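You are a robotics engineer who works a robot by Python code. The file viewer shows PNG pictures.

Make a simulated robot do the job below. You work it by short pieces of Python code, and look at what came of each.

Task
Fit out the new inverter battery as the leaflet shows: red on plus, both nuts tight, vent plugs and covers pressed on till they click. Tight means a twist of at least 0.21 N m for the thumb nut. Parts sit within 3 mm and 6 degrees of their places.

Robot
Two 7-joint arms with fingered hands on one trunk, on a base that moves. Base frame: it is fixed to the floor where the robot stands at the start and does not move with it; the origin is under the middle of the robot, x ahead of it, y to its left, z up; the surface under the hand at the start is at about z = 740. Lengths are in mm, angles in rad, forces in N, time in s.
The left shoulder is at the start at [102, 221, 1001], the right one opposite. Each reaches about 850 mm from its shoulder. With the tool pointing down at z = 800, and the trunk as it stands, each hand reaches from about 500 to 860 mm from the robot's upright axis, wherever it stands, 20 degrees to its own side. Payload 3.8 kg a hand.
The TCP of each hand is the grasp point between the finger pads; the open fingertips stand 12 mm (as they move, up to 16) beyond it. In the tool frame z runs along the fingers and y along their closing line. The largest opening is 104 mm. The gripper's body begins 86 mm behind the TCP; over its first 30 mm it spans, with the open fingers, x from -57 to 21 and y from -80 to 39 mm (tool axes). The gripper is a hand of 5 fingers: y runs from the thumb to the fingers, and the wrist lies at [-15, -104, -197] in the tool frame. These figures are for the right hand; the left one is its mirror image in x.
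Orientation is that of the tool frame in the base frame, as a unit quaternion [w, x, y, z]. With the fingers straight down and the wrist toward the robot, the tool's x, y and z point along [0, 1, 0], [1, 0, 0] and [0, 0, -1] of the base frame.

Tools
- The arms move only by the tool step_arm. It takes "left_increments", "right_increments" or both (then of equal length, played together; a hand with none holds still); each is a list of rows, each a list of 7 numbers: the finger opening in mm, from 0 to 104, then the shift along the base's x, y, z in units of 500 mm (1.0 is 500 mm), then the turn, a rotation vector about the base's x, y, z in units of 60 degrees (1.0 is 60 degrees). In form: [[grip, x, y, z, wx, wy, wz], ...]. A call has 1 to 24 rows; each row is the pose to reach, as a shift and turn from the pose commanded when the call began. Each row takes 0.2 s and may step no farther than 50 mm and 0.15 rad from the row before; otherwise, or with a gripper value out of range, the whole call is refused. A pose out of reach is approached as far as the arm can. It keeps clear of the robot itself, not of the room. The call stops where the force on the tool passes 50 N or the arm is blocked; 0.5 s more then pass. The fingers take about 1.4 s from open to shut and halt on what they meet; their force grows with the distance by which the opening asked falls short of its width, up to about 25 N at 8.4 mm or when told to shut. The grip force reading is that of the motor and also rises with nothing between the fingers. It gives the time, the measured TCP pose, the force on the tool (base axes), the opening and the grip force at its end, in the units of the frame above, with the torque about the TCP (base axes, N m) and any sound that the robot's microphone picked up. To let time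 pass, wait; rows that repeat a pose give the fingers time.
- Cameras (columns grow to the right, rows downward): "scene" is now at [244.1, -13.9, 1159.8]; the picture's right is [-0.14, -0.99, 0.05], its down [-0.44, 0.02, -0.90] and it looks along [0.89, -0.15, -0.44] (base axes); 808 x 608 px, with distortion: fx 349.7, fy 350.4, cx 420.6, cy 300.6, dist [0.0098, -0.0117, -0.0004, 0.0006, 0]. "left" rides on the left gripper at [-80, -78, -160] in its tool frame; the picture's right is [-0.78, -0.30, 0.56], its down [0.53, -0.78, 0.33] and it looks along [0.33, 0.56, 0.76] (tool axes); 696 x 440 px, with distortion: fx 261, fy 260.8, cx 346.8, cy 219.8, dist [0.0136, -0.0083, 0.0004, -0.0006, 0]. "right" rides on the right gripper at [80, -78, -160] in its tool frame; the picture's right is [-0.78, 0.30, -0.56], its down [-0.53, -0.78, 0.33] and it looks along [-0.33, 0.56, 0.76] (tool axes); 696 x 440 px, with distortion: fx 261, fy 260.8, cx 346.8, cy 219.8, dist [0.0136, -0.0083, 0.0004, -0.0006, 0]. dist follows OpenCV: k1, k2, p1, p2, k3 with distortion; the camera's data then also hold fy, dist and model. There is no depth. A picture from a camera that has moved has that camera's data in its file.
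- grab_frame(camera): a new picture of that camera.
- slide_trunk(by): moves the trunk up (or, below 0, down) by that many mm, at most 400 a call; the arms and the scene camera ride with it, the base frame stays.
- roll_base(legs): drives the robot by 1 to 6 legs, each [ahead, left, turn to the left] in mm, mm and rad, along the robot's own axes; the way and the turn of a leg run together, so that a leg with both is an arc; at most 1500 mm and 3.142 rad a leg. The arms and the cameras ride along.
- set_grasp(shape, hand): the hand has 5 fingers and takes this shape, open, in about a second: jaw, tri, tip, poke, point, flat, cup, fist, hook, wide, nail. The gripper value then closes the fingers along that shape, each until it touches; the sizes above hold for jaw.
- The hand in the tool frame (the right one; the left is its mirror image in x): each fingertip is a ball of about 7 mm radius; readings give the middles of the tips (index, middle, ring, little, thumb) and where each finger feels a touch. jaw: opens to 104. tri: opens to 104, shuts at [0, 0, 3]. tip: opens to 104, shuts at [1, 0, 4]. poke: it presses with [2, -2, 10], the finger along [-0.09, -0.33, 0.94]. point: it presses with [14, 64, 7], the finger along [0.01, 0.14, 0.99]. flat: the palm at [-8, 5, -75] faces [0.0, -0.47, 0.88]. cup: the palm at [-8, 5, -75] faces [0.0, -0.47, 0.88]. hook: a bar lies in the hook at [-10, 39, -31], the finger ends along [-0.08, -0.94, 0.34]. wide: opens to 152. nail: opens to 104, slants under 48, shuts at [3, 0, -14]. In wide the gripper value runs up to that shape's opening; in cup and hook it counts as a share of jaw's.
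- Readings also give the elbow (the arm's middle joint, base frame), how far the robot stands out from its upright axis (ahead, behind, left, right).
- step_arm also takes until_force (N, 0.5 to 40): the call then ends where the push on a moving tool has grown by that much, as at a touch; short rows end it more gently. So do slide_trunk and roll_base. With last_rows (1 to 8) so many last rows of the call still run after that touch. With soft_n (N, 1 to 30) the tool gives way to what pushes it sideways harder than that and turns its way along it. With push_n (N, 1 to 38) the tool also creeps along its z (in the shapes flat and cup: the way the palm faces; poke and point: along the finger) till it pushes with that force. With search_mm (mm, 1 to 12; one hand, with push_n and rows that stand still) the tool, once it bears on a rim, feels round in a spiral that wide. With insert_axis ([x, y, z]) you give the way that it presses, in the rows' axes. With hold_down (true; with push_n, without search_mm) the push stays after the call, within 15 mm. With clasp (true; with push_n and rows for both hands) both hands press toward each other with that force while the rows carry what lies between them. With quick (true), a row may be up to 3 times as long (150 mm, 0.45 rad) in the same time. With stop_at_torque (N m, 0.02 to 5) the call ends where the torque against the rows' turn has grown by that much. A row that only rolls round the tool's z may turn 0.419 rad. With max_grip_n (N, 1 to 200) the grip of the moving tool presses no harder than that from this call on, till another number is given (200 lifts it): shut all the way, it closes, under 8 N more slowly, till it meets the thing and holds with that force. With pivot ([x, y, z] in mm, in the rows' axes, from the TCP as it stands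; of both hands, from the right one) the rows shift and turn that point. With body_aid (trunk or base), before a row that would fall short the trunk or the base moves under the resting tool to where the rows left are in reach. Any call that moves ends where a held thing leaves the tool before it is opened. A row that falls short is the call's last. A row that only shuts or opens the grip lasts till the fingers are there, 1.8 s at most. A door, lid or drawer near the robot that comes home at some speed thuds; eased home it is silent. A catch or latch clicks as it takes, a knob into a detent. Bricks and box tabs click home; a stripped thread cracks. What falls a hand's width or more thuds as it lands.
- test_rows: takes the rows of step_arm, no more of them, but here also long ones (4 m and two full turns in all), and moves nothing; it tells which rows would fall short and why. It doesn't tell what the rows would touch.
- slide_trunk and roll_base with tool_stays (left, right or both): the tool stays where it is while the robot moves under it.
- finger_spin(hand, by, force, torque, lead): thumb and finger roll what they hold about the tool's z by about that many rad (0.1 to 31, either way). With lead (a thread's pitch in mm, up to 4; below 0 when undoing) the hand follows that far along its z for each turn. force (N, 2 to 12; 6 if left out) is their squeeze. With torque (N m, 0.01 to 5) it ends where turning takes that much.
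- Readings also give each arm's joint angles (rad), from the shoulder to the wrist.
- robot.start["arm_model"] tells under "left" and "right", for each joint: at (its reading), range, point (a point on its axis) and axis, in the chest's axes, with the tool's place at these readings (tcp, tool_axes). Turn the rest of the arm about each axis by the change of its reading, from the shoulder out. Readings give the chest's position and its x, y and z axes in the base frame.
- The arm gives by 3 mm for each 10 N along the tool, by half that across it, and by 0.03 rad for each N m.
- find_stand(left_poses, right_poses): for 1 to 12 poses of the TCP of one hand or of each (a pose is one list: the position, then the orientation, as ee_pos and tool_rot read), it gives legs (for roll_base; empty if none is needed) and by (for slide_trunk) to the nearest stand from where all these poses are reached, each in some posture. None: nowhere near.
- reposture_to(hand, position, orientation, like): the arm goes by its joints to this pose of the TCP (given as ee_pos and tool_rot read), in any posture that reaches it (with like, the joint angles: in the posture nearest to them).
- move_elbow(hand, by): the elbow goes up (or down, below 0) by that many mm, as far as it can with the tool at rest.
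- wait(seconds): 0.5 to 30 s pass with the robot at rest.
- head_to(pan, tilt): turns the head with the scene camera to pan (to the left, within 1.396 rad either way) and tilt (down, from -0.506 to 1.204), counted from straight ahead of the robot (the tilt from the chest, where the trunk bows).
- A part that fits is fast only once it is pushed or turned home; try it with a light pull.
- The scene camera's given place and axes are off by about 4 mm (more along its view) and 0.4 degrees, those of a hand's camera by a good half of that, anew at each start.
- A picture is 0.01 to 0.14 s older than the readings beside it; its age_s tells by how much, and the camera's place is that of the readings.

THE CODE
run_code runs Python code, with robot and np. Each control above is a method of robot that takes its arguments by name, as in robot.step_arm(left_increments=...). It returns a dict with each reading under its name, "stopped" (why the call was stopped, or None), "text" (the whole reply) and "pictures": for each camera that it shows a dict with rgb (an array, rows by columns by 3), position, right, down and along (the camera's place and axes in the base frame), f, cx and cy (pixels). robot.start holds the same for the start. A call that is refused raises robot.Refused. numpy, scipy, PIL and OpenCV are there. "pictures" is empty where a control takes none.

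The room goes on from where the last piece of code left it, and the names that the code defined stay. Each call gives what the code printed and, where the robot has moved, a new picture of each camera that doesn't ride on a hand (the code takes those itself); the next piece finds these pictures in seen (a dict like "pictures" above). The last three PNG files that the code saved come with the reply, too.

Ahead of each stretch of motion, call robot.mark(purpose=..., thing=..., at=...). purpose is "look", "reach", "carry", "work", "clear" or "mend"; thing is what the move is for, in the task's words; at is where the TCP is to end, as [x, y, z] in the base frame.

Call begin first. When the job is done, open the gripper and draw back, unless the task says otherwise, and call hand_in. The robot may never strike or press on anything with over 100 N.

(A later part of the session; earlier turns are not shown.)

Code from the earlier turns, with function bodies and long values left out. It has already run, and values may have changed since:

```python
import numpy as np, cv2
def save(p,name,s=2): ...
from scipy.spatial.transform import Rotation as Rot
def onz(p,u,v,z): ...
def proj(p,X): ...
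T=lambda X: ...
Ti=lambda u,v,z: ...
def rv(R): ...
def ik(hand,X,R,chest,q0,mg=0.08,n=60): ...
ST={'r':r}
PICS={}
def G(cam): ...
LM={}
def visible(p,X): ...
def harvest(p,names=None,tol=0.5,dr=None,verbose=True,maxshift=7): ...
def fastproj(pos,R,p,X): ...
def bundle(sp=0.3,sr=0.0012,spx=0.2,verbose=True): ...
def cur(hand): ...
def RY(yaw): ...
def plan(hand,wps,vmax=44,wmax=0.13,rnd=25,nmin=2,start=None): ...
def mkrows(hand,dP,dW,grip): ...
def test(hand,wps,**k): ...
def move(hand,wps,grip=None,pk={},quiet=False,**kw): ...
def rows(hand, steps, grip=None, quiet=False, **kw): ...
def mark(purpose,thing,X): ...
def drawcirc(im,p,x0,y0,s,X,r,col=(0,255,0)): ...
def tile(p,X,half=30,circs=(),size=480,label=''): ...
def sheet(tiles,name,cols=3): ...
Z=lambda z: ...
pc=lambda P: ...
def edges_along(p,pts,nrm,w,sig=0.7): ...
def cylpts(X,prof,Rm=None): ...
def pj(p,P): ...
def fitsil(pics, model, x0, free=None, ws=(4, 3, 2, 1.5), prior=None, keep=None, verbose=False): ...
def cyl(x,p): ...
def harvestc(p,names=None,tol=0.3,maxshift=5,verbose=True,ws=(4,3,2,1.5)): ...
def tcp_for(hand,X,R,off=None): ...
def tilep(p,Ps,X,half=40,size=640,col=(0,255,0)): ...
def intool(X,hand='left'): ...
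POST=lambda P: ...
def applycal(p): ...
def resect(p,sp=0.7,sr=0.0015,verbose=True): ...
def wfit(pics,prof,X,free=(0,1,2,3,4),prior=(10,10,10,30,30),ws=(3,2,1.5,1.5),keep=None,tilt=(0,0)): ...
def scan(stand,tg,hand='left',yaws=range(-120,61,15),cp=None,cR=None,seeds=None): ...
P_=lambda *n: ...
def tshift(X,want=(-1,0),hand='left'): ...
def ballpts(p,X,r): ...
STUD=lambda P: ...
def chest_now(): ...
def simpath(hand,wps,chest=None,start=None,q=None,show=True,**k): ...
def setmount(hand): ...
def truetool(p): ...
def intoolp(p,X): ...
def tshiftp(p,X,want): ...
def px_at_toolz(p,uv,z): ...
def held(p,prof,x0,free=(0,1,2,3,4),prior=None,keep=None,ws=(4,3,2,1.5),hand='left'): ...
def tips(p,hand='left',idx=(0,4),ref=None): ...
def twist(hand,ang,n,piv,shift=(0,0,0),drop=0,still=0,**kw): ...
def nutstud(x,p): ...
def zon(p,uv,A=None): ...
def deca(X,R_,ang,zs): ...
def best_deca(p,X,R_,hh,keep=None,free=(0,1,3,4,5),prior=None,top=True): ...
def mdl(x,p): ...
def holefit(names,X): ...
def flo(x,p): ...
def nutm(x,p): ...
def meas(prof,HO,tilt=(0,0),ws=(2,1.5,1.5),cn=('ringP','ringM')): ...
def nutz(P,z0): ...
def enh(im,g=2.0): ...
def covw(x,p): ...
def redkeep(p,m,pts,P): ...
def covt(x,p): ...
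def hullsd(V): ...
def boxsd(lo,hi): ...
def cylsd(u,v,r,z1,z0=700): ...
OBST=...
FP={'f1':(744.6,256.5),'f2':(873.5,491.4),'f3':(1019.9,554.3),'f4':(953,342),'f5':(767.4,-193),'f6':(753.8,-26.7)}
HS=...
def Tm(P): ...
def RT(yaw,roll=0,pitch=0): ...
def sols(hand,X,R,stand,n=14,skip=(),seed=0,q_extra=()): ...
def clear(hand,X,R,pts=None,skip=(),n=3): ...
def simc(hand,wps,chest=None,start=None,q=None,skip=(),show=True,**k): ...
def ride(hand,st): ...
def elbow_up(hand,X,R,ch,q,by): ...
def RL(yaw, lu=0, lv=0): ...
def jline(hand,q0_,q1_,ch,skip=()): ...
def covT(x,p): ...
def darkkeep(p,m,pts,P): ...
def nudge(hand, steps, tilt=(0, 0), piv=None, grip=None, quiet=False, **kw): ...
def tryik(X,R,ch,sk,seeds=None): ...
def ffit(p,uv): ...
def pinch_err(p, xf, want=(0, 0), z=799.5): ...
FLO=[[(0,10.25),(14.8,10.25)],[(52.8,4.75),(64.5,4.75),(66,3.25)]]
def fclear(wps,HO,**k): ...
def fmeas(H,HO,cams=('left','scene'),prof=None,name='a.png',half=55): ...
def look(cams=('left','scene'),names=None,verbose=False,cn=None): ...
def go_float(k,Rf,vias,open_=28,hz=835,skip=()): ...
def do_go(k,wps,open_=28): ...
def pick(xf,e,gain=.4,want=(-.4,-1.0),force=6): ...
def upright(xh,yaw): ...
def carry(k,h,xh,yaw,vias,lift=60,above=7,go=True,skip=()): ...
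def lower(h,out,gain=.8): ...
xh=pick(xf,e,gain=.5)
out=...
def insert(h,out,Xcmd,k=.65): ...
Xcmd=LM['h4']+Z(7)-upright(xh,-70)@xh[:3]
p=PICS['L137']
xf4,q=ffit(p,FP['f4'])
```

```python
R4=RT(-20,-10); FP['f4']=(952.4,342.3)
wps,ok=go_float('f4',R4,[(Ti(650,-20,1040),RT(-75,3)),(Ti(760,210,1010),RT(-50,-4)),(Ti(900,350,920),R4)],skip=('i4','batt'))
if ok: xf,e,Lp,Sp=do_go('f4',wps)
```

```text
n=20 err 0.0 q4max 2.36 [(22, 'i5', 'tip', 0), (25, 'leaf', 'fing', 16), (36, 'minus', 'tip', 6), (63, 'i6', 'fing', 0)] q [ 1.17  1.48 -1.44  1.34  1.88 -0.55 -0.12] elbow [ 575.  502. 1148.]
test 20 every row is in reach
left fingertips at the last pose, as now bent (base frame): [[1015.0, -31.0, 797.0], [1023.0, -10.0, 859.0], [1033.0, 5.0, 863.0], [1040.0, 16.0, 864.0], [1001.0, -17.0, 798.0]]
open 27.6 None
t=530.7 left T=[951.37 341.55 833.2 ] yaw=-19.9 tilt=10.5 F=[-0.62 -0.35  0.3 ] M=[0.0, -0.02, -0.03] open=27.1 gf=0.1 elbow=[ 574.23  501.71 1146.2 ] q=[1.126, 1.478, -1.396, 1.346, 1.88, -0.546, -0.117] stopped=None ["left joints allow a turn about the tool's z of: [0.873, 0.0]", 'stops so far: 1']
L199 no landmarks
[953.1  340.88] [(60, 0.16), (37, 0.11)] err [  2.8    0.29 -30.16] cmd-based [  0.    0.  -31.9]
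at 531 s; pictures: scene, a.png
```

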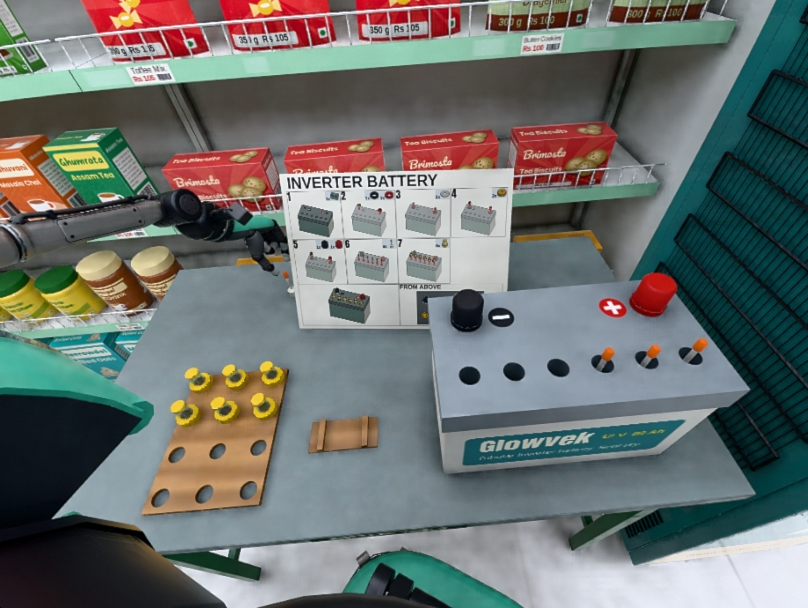

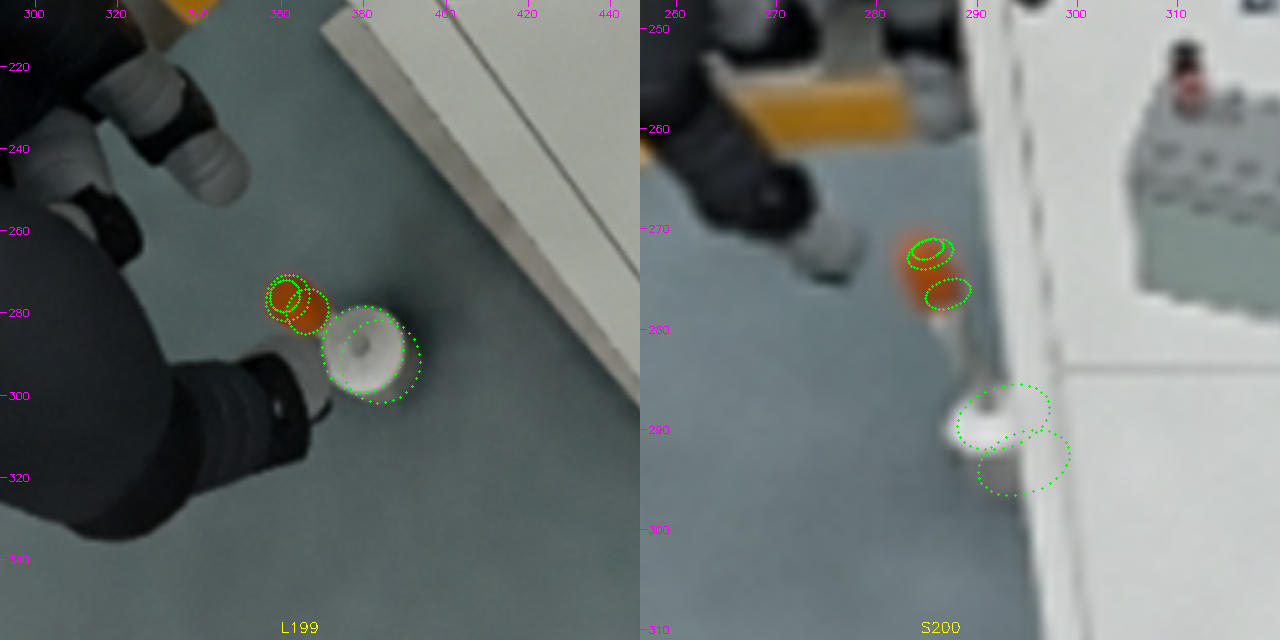

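```python
e[2]=-31.5
xh=pick(xf,e,gain=.75,want=(-.6,-1.8))
```

```text
[952.24 341.67] [(59, 0.23), (43, 0.07)] err [ 0.18  0.42 -0.6 ]
t=533.6 left T=[955.42 343.02 803.6 ] yaw=-19.9 tilt=10.4 F=[-0.5   0.45 -0.2 ] M=[-0.01, -0.02, -0.01] open=3.2 gf=5.9 elbow=[ 581.26  492.43 1133.7 ] q=[1.072, 1.419, -1.403, 1.269, 1.946, -0.494, -0.194] stopped=None ["left joints allow a turn about the tool's z of: [0.0, 0.0]", 'stops so far: 1']
    left_touch [[-0.8, 2.1, 4.2], None, None, None, [0.2, -7.2, 2.7]]
held [ 9.87 -1.41 62.13  0.01  9.54] [(64, 0.2), (40, 0.23)]
at 534 s; pictures: scene, a.png
```

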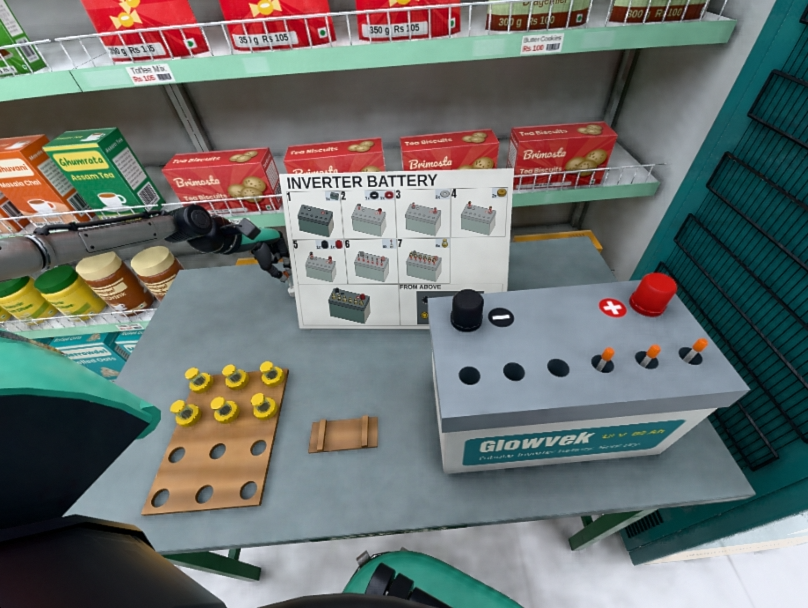

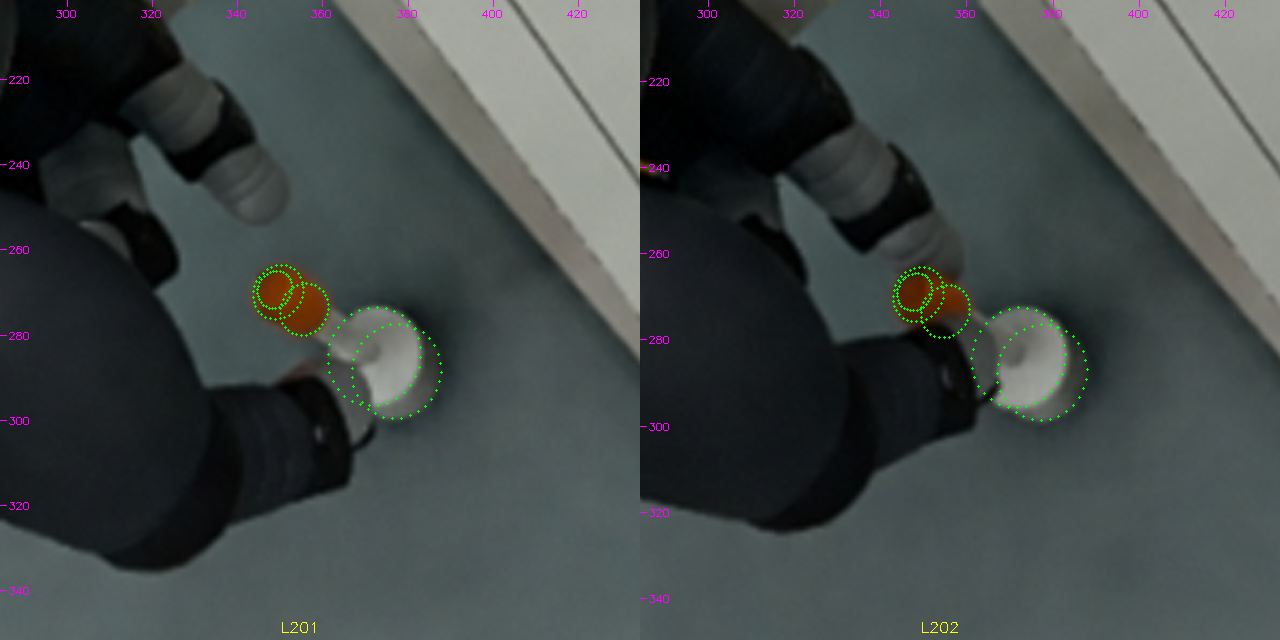

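```python
OBST.pop('f4'); xh[1]=-4.0; xh[3]=2.3
Xcmd=LM['h3']+Z(7)-upright(xh,-70)@xh[:3]
out=carry('f4','h3',xh,-70,[(Ti(880,355,930),upright(xh,-25)),(Ti(760,220,1020),upright(xh,-50)),(Ti(690,90,1080),upright(xh,-70)),(Ti(620,-20,1072),upright(xh,-72))],lift=50)
```

```text
n=19 err 0.0 q4max 2.31 [(26, 'leaf', 'fing', 0), (40, 'i4', 'tip', 18), (57, 'batt', 'tip', 18), (71, 'table', 'tip', 0)] q [ 1.4   0.8  -1.19  2.27  1.19 -1.21  0.78] elbow [ 674.  338. 1120.]
   held part [(1, 'batt', 18), (14, 'table', 0), (20, 'minus', 14), (32, 'leaf', 0), (35, 'i4', 18)]
test 20 every row is in reach
left fingertips at the last pose, as now bent (base frame): [[510.0, -303.0, 961.0], [531.0, -290.0, 1017.0], [546.0, -288.0, 1021.0], [559.0, -287.0, 1025.0], [512.0, -283.0, 961.0]]
t=537.9 left T=[ 586.25  -90.63 1014.5 ] yaw=-69.8 tilt=9.5 F=[ 0.64  0.57 -0.1 ] M=[-0.01, 0.01, 0.02] open=3.1 gf=6.1 elbow=[ 675.63  340.68 1129.1 ] q=[1.464, 0.822, -1.246, 2.278, 1.211, -1.176, 0.792] stopped=None ["left joints allow a turn about the tool's z of: [3.491, -2.967]", 'stops so far: 1']
    left_touch [[-1.4, 3.3, 3.0], None, None, None, [0.5, -6.8, 2.8]]
hand [10.24 -3.4  62.13  2.37  9.63] [(68, 0.14), (41, 0.15)] at [0.88 2.07 7.46] tilt [ 0.32 -0.27]
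both [0.18 2.65 9.63] [ 0.02 -0.62] [(69, 0.11), (42, 0.19), (58, 0.12), (32, 0.21)]
at 538 s; pictures: scene, a.png
```

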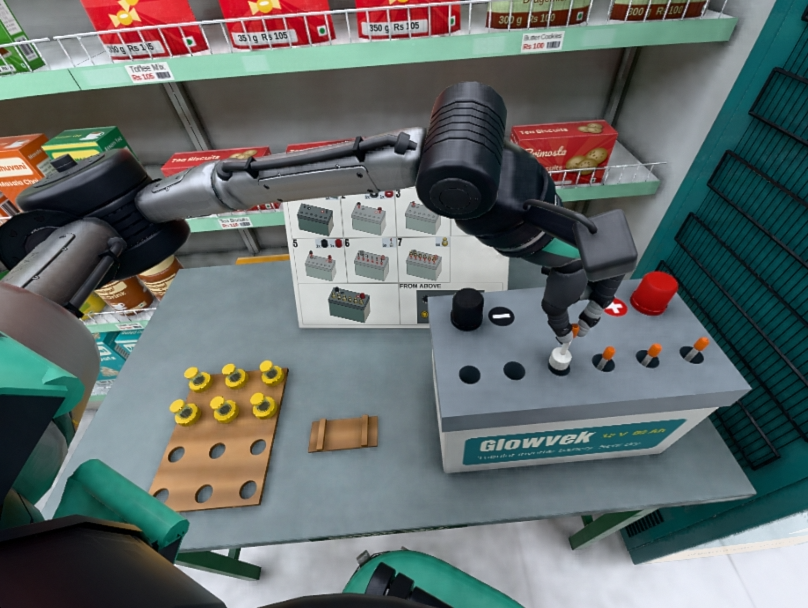

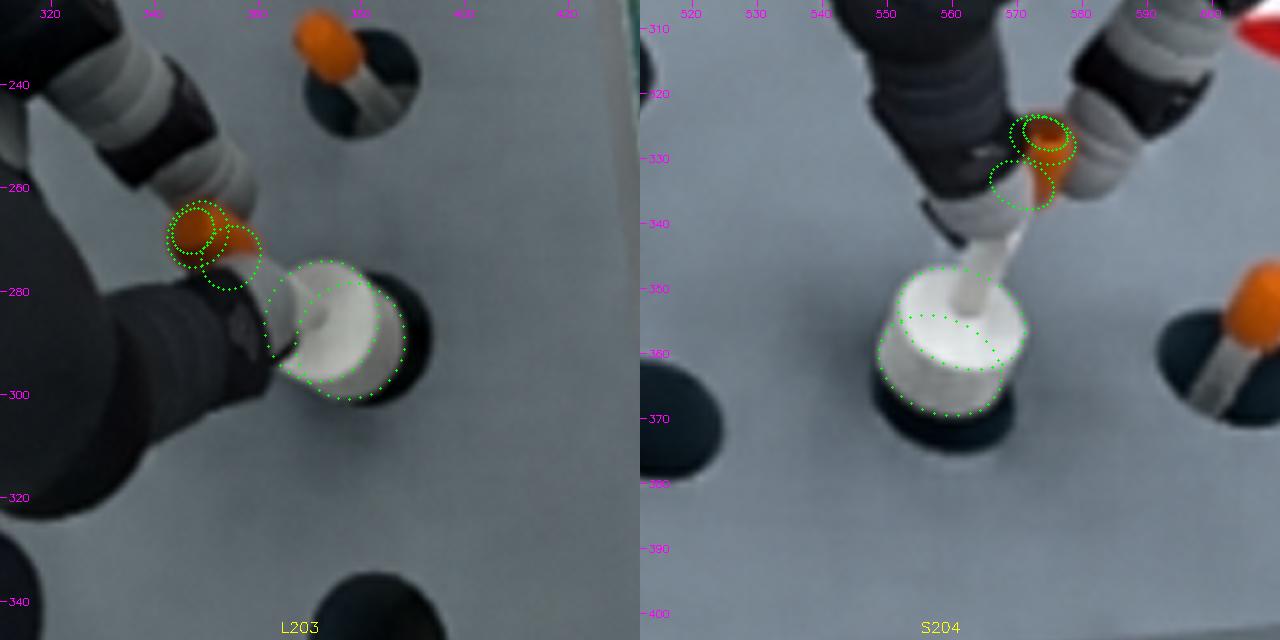

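```python
ok,res=insert('h3',out,Xcmd)
```

```text
err [0.53 2.36 8.54] lag [0.39 1.45 0.42]
hand [10.25 -3.48 62.13  2.51  9.66] [(67, 0.14), (40, 0.17)] at [ 1.13 -0.5   1.44] tilt [ 0.34 -0.17]
both [ 0.6  -0.14  2.95] [ 0.25 -0.36] [(69, 0.12), (41, 0.21), (57, 0.15), (31, 0.21)]
t=541.8 left T=[584.13 -92.63 968.  ] yaw=-69.8 tilt=9.5 F=[-0.41 -0.59 -0.2 ] M=[0.02, -0.01, -0.01] open=3.1 gf=6.2 elbow=[ 671.26  344.46 1114.8 ] q=[1.389, 0.826, -1.333, 2.278, 1.073, -1.1, 0.813] stopped=stopped in row 8 (left hand): the force on the tool changed by as much as was asked; the commanded pose now lies on the row's line, as far along as the tool got ["left joints allow a turn about the tool's z of: [3.665, -2.967]", 'stops so far: 1', "stopped in row 8 (left hand): the force on the tool changed by as much as was asked; the commanded pose now lies on the row's line, as far along as the tool got"]
    left_touch [[-1.5, 2.9, 4.0], None, None, None, [0.6, -6.9, 2.4]]
bottom [ -1.18  -1.56 -38.92]
at 542 s; pictures: scene, b.png, a.png
```

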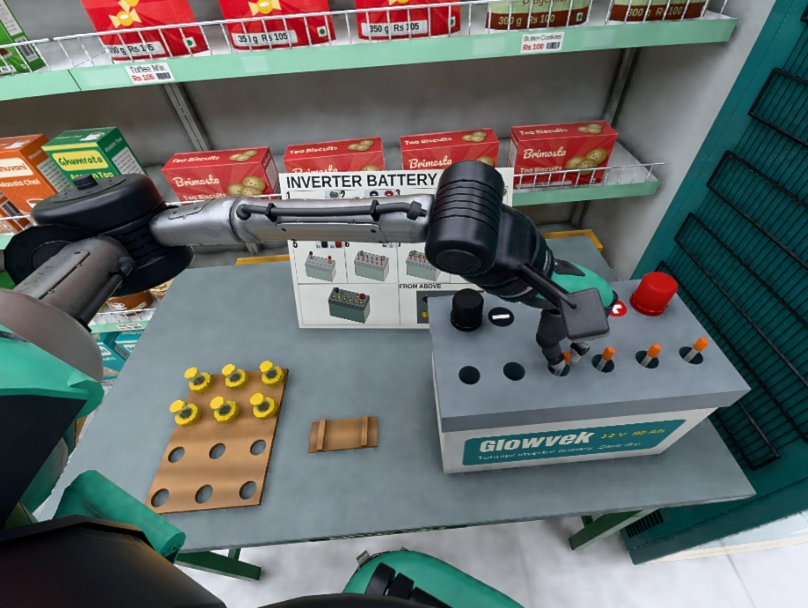

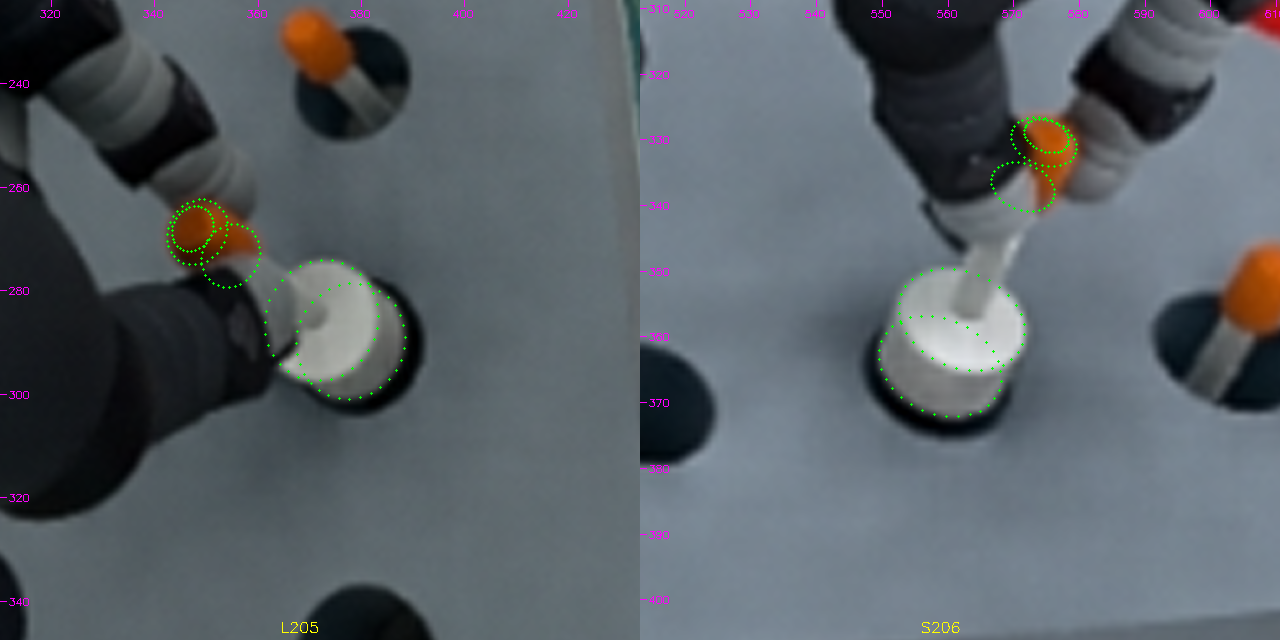

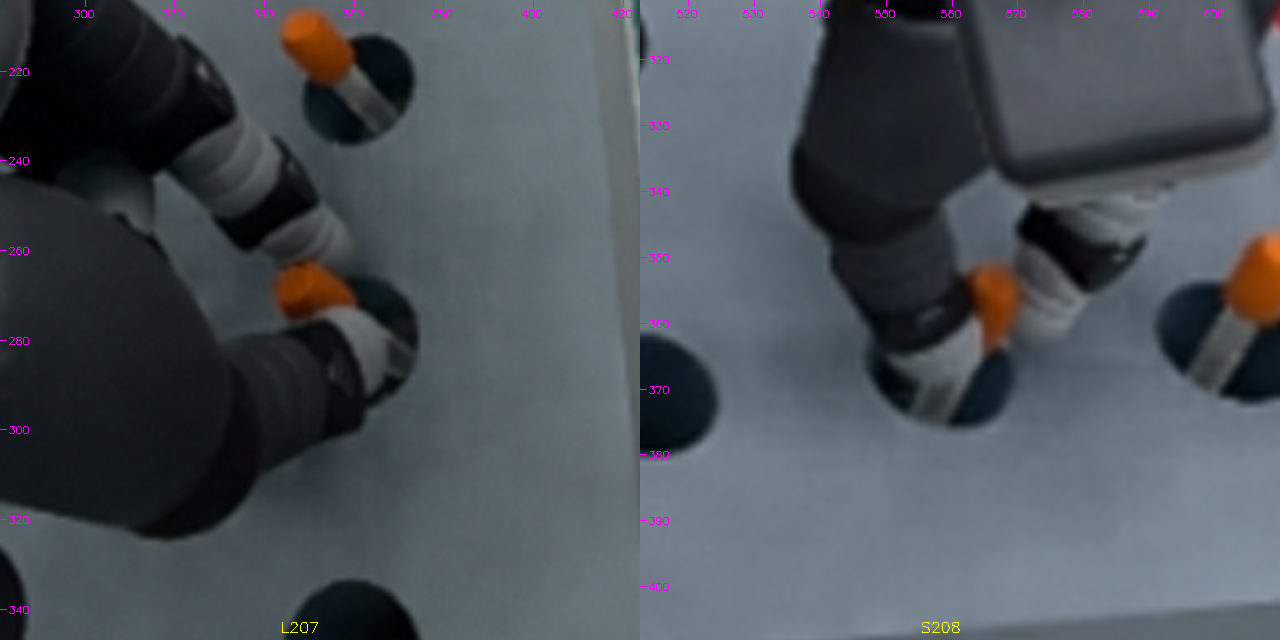

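```python
cr=np.array([-0.78,0.30,-0.56]); cd=np.array([-0.53,-0.78,0.33]); ca=np.array([-0.33,0.56,0.76]); c0=np.array([80,-78,-160.])
CAMB=np.array([np.r_[c0+a*cr*19+b*cd*19-ca*c,5] for a in (-1,0,1) for b in (-1,0,1) for c in (2,24)])
def clear(hand,X,R,pts=None,skip=(),n=3):
    S=np.vstack([HS[:22],HS[24:],CAMB])
    if hand=='left': S[:,0]*=-1
    P=X+S[:,:3]@R.T; rr=S[:,3]; nm=['tip']*3+['fing']*8+['thumb']*3+['palm']*5+['neck','neck','wrist','brk']+['cam']*len(CAMB)
    if pts is not None:
        for a,b,r_,s in ((1,3,55,'upper'),(3,5,36,'fore'),(5,6,48,'w')):
            tt=np.linspace(0,1,12)[:,None]; P=np.vstack([P,pts[a]*(1-tt)+pts[b]*tt]); rr=np.r_[rr,[r_]*12]; nm+=[s]*12
    P=Tm(P); out=[]
    for k,f in OBST.items():
        if k in skip: continue
        dd=f(P)-rr; i=dd.argmin(); out.append((round(float(dd[i])),k,nm[i]))
    return sorted(out)[:n]
FP['f5']=(767.6,-193.4); FP['f6']=(753.6,-26.9)
ch=chest_now(); ql=np.array(ST['r']['left_joint angles'])
for k in ('f5','f6'):
  for yaw in (-80,-90,-100,-110):
    o=[]
    for roll in (-12,-16,-20,-24):
        R=RT(yaw,roll); X=Ti(*FP[k],803.5); q,e,er,pts=ik('left',X,R,ch,ql,mg=.05)
        o.append((roll,round(e),round(q[3],2),clear('left',X,R,pts,skip=('table',k),n=2)))
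    print(k,yaw); [print('    ',a) for a in o]
```

```text
f5 -80
     (-12, 0, np.float64(1.01), [(13, 'batt', 'cam'), (33, 'leaf', 'palm')])
     (-16, 0, np.float64(0.93), [(17, 'batt', 'cam'), (27, 'leaf', 'palm')])
     (-20, 0, np.float64(0.84), [(20, 'batt', 'cam'), (25, 'leaf', 'palm')])
     (-24, 0, np.float64(0.73), [(21, 'leaf', 'w'), (26, 'batt', 'cam')])
f5 -90
     (-12, 0, np.float64(0.84), [(13, 'batt', 'cam'), (37, 'minus', 'fore')])
     (-16, 0, np.float64(0.72), [(19, 'batt', 'cam'), (29, 'leaf', 'w')])
     (-20, 0, np.float64(0.55), [(18, 'leaf', 'w'), (28, 'batt', 'cam')])
     (-24, 4, np.float64(0.45), [(12, 'leaf', 'w'), (31, 'minus', 'fore')])
f5 -100
     (-12, 0, np.float64(0.59), [(21, 'batt', 'cam'), (29, 'leaf', 'w')])
     (-16, 3, np.float64(0.45), [(22, 'leaf', 'w'), (31, 'batt', 'cam')])
     (-20, 10, np.float64(0.45), [(12, 'leaf', 'wrist'), (32, 'minus', 'fore')])
     (-24, 16, np.float64(0.45), [(-1, 'leaf', 'wrist'), (33, 'minus', 'fore')])
f5 -110
     (-12, 7, np.float64(0.45), [(25, 'leaf', 'wrist'), (31, 'batt', 'cam')])
     (-16, 14, np.float64(0.45), [(12, 'leaf', 'wrist'), (33, 'minus', 'fore')])
     (-20, 22, np.float64(0.45), [(-2, 'leaf', 'wrist'), (34, 'minus', 'fore')])
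     (-24, 29, np.float64(0.45), [(-15, 'leaf', 'wrist'), (34, 'minus', 'fore')])
f6 -80
     (-12, 0, np.float64(1.6), [(0, 'minus', 'cam'), (14, 'batt', 'cam')])
     (-16, 0, np.float64(1.54), [(6, 'minus', 'cam'), (18, 'batt', 'cam')])
     (-20, 0, np.float64(1.48), [(16, 'minus', 'cam'), (21, 'batt', 'cam')])
     (-24, 0, np.float64(1.42), [(22, 'leaf', 'fing'), (24, 'batt', 'cam')])
f6 -90
     (-12, 0, np.float64(1.5), [(16, 'minus', 'cam'), (20, 'batt', 'cam')])
     (-16, 0, np.float64(1.44), [(22, 'batt', 'cam'), (22, 'minus', 'cam')])
     (-20, 0, np.float64(1.36), [(26, 'batt', 'cam'), (28, 'leaf', 'fing')])
     (-24, 0, np.float64(1.29), [(23, 'leaf', 'fing'), (30, 'batt', 'tip')])
f6 -100
     (-12, 0, np.float64(1.4), [(24, 'batt', 'cam'), (32, 'minus', 'cam')])
     (-16, 0, np.float64(1.32), [(25, 'batt', 'fing'), (34, 'leaf', 'fing')])
     (-20, 0, np.float64(1.24), [(27, 'batt', 'fing'), (30, 'leaf', 'fing')])
     (-24, 0, np.float64(1.15), [(25, 'leaf', 'w'), (27, 'batt', 'tip')])
f6 -110
     (-12, 0, np.float64(1.29), [(18, 'batt', 'fing'), (39, 'leaf', 'fing')])
     (-16, 0, np.float64(1.2), [(20, 'batt', 'fing'), (35, 'leaf', 'fing')])
     (-20, 0, np.float64(1.11), [(21, 'batt', 'fing'), (26, 'leaf', 'w')])
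     (-24, 0, np.float64(1.0), [(14, 'leaf', 'w'), (22, 'batt', 'fing')])
at 542 s; pictures: none, as the robot has not moved
```

```python
R5=RT(-92,-15)
wps,ok=go_float('f5',R5,[(Ti(690,-135,1025),RT(-85,-13)),(Ti(767.6,-190,975),R5)],skip=('i3',))
simc('left',wps+[(Ti(*FP['f5'],803),R5)],skip=('i3','f5'),rnd=25)
if ok: xf,e,Lp,Sp=do_go('f5',wps); save(Lp,'b.png')
```

```text
n=11 err 0.1 q4max 2.27 [(19, 'i4', 'tip', 0), (29, 'batt', 'tip', 0), (39, 'leaf', 'palm', 10), (52, 'minus', 'fore', 10)] q [ 1.29  0.22 -1.25  0.8   1.74 -1.07 -0.66] elbow [ 650.  175. 1070.]
test 12 every row is in reach
left fingertips at the last pose, as now bent (base frame): [[640.0, -462.0, 797.0], [669.0, -464.0, 855.0], [685.0, -470.0, 858.0], [698.0, -474.0, 860.0], [649.0, -445.0, 799.0]]
   n=12 err 0.1 q4max 2.27 [(19, 'batt', 'cam', 11), (19, 'i4', 'tip', 0), (29, 'leaf', 'w', 11), (32, 'minus', 'fore', 11)] q [ 1.26  0.17 -1.25  0.7   1.75 -1.04 -0.75] elbow [ 640.  164. 1059.]
open 30.4 None
t=545.9 left T=[ 767.4  -194.02  833.8 ] yaw=-92.2 tilt=15.3 F=[-1.06 -0.3   0.1 ] M=[-0.01, -0.01, 0.01] open=29.9 gf=0.0 elbow=[ 646.74  171.8  1067.6 ] q=[1.286, 0.208, -1.22, 0.78, 1.719, -1.091, -0.674] stopped=None ["left joints allow a turn about the tool's z of: [0.175, -2.094]", 'stops so far: 1']
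[ 767.36 -192.84] [(58, 0.25), (37, 0.19)] err [  0.01  -0.22 -31.22] cmd-based [  0.    0.  -31.9]
at 546 s; pictures: scene, a.png, b.png
```

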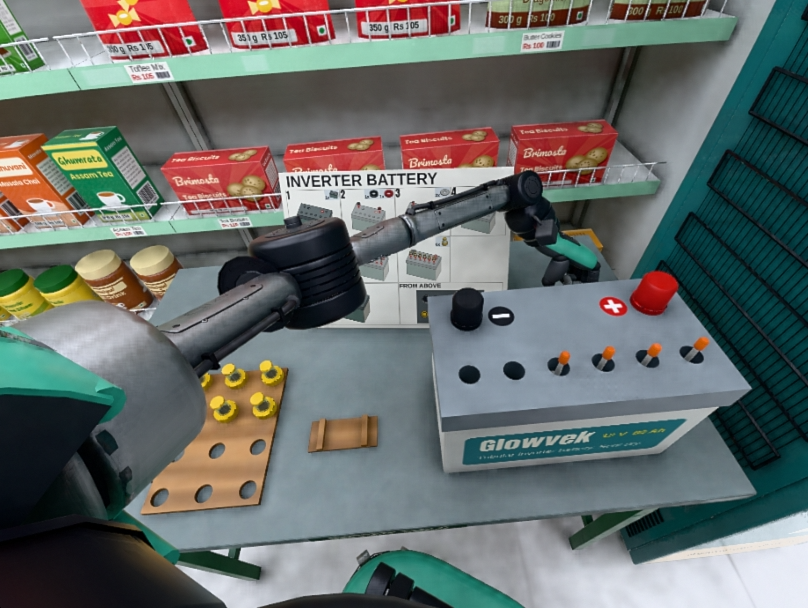

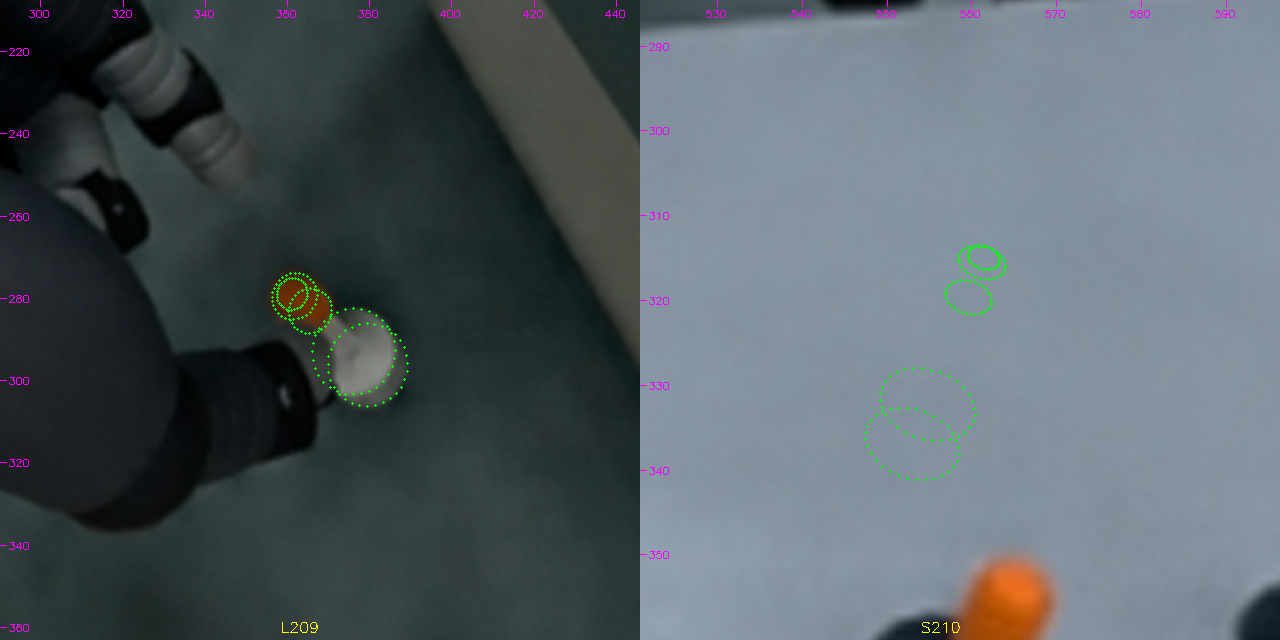

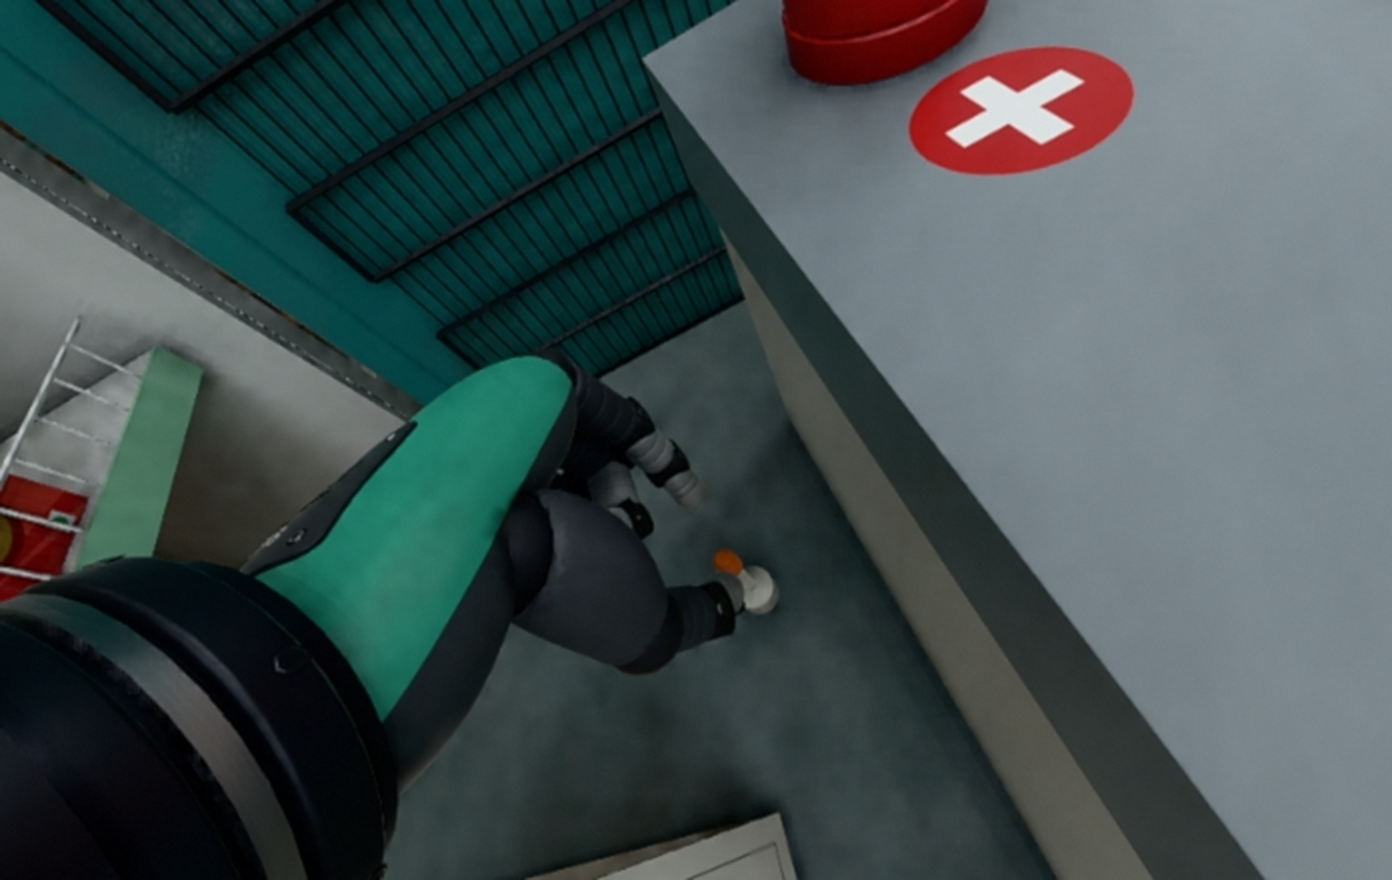

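```python
def pick(xf,e,gain=.4,want=(-.6,-1.8),force=6):
    r=rows('left',[(e[0]*gain,e[1]*gain,e[2]*.5),(e[0]*gain,e[1]*gain,e[2]*.87),(e[0]*gain,e[1]*gain,e[2])],quiet=True)
    print('F',r['left_contact_force'],r['stopped'])
    Lp=G('left'); xf,q=ffit(Lp,xf); e=pinch_err(Lp,xf,want); print(xf[:2],q,'err',e)
    t1=tilep(Lp,flo(xf,Lp),Ti(xf[0],xf[1],785),60)
    if np.hypot(e[0],e[1])>3.5 or abs(e[2])>3 or q[1][1]>.3 or np.linalg.norm(r['left_contact_force'])>3: sheet([t1],'a.png'); print('NOT CLOSED'); return None
    r=rows('left',[(e[0]*.85,e[1]*.85,0)]*4,grip=0,max_grip_n=force)
    Lp=G('left'); Xt,Rt=truetool(Lp); b=Rt.T@(Ti(xf[0],xf[1],740)-Xt); a=Rt.T@Z(-1); 
    tl=np.degrees(rv(Rot.align_vectors([a],[[0,0,1]])[0].as_matrix()))[:2]
    xh,q,Ps=held(Lp,FLO,np.r_[b,tl],free=(0,1,3,4),prior=[10,10,1,10,10]); print('held',xh,q)
    sheet([t1,tilep(Lp,Ps,Xt+Z(-20),60)],'a.png'); return xh
e=np.array([0,-.8,-31.6])
xh=pick(xf,e,gain=1)
```

```text
F [0.6, -0.8, -0.3] None
[ 765.91 -192.9 ] [(56, 0.21), (43, 0.17)] err [ 0.14 -0.02  1.03]
t=549.0 left T=[ 768.62 -193.87  803.3 ] yaw=-92.1 tilt=15.1 F=[ 0.88  0.77 -0.6 ] M=[0.0, 0.0, 0.0] open=6.1 gf=5.7 elbow=[ 637.2   156.31 1057.3 ] q=[1.251, 0.152, -1.206, 0.672, 1.716, -1.066, -0.756] stopped=None ["left joints allow a turn about the tool's z of: [0.175, -2.094]", 'stops so far: 1']
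    left_touch [[-0.1, 3.0, 3.3], None, None, None, [1.8, -6.6, 2.5]]
held [14.37 -0.94 59.81 -0.45 14.28] [(62, 0.17), (40, 0.32)]
at 549 s; pictures: scene, a.png
```

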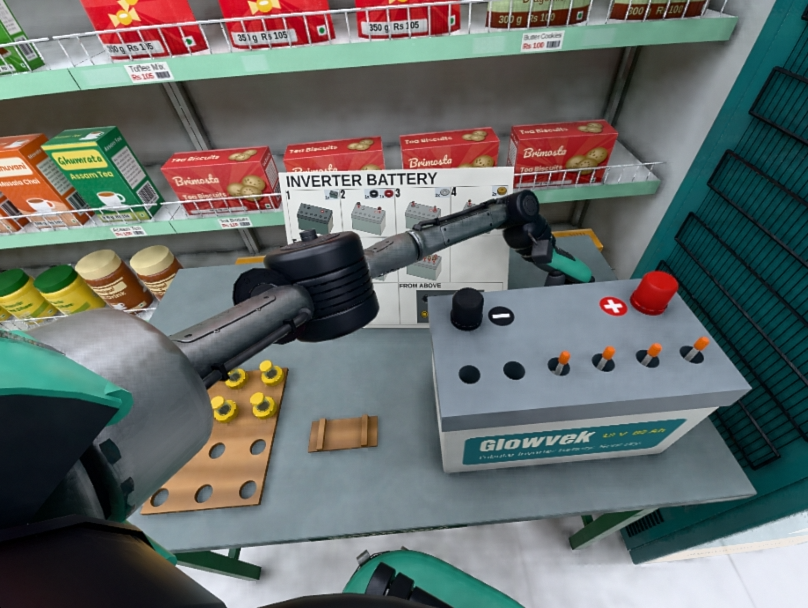

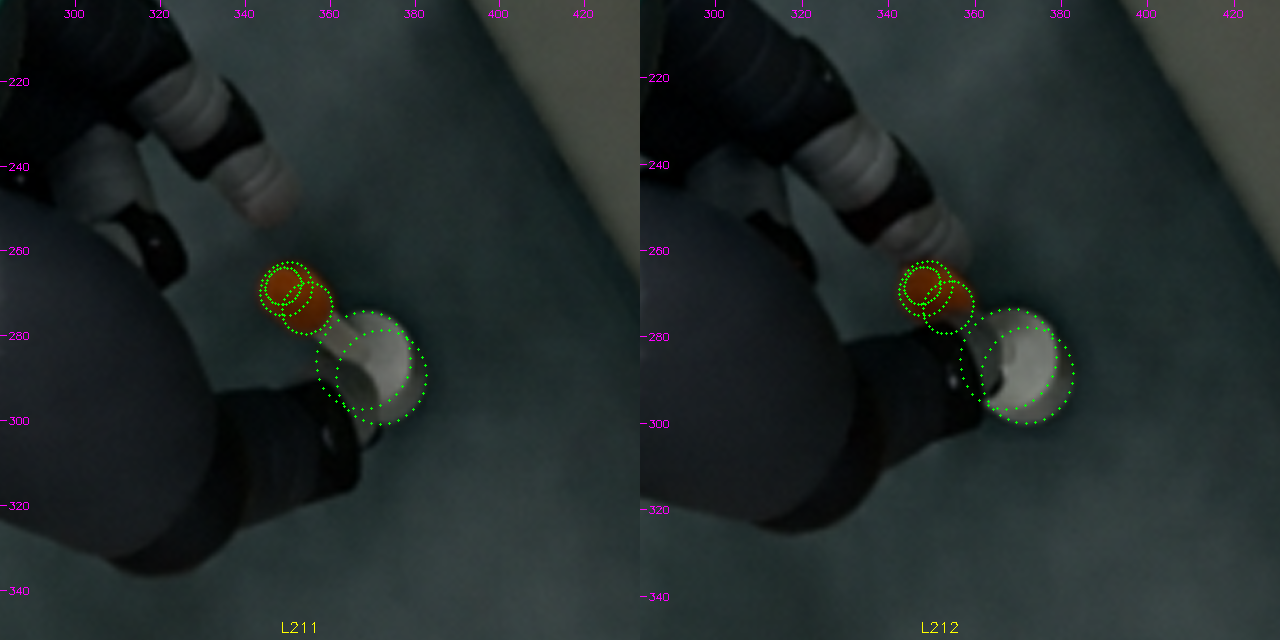

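```python
OBST.pop('f5'); xh[1]=-3.6; xh[3]=2.3; xh[2]=60.3; xh[0]=14.8
Xcmd=LM['h2']+Z(7)-upright(xh,-95)@xh[:3]
print(clear('left',Xcmd-Z(47),upright(xh,-95),skip=('batt',)))
out=carry('f5','h2',xh,-95,[(Ti(765,-185,985),None),(Ti(720,-145,1052),None),(Ti(630,-75,1056),upright(xh,-95))],lift=70)
```

```text
[(11, 'i3', 'fing'), (23, 'minus', 'fing'), (56, 'i4', 'fing')]
   n=13 err 0.2 q4max 2.20 [(37, 'batt', 'cam', 0), (37, 'leaf', 'w', 0), (38, 'i3', 'tip', 12), (42, 'minus', 'fore', 0)] q [ 1.32  0.97 -1.1   2.2   1.71 -1.13  0.07] elbow [ 659.  387. 1117.]
   held part [(1, 'batt', 12), (14, 'table', 0), (28, 'i3', 10), (53, 'minus', 10), (69, 'i4', 9)]
test 14 every row is in reach
left fingertips at the last pose, as now bent (base frame): [[525.0, -254.0, 960.0], [553.0, -252.0, 1013.0], [569.0, -256.0, 1017.0], [582.0, -261.0, 1020.0], [536.0, -236.0, 959.0]]
t=552.0 left T=[ 585.33  -40.15 1013.  ] yaw=-94.6 tilt=14.7 F=[-0.61  0.19  0.1 ] M=[-0.04, -0.01, 0.0] open=5.4 gf=5.7 elbow=[ 655.03  388.79 1114.  ] q=[1.314, 0.97, -1.093, 2.196, 1.709, -1.127, 0.073] stopped=None ["left joints allow a turn about the tool's z of: [3.142, -3.316]", 'stops so far: 1']
    left_touch [[-0.1, 2.5, 4.7], None, None, None, [2.0, -7.5, 3.4]]
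hand [14.35 -1.46 60.3   0.36 13.8 ] [(62, 0.16), (41, 0.13)] at [-0.71 -1.88  6.8 ] tilt [-1.87  0.98]
both [-0.78 -1.88  7.15] [-2.06  1.  ] [(64, 0.17), (41, 0.13), (57, 0.12), (34, 0.24)]
at 552 s; pictures: scene, a.png
```

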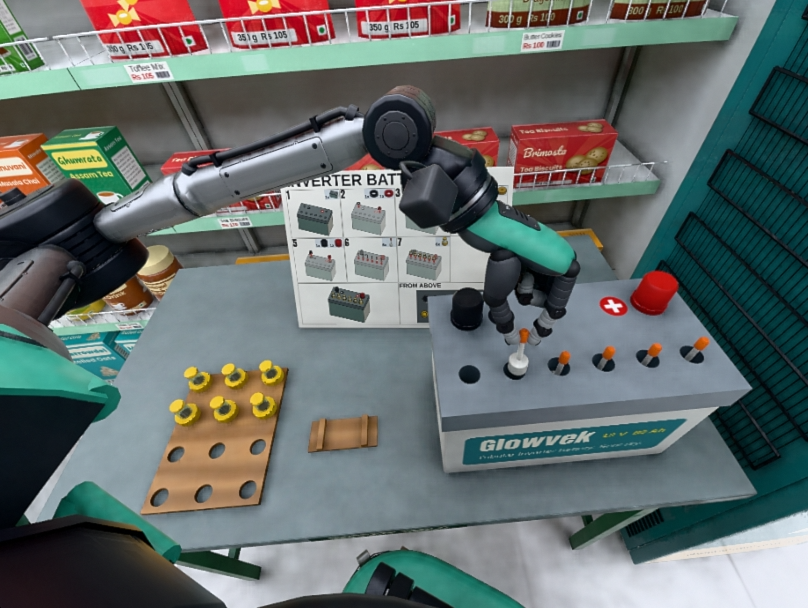

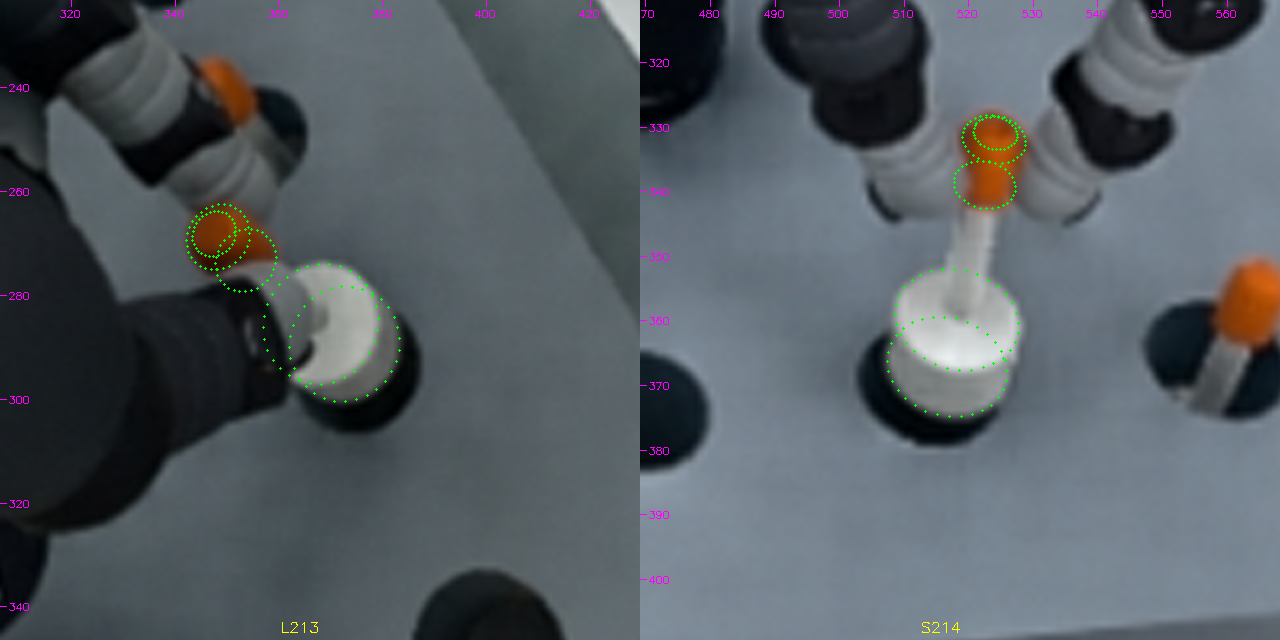

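```python
ok,res=insert('h2',out,Xcmd)
```

```text
err [-0.74 -1.88  6.97] lag [ 0.26 -0.33 -0.36]
hand [14.14 -1.48 60.3   0.3  13.6 ] [(63, 0.17), (39, 0.15)] at [-0.02 -0.16  3.06] tilt [-1.94  1.2 ]
both [-0.02 -0.32  2.96] [-2.05  1.22] [(64, 0.2), (41, 0.16), (56, 0.11), (34, 0.21)]
t=555.8 left T=[586.97 -36.62 966.7 ] yaw=-94.6 tilt=14.4 F=[-0.44  0.58 -1.  ] M=[-0.02, 0.0, -0.01] open=6.3 gf=6.2 elbow=[ 651.31  393.14 1104.4 ] q=[1.239, 0.993, -1.164, 2.196, 1.628, -1.042, 0.019] stopped=stopped in row 8 (left hand): the force on the tool changed by as much as was asked; the commanded pose now lies on the row's line, as far along as the tool got ["left joints allow a turn about the tool's z of: [3.142, -3.491]", 'stops so far: 1', "stopped in row 8 (left hand): the force on the tool changed by as much as was asked; the commanded pose now lies on the row's line, as far along as the tool got"]
    left_touch [[0.3, 2.8, 3.3], None, None, None, [0.0, -6.6, 2.0]]
bottom [  1.35   0.05 -39.17]
at 556 s; pictures: scene, b.png, a.png
```

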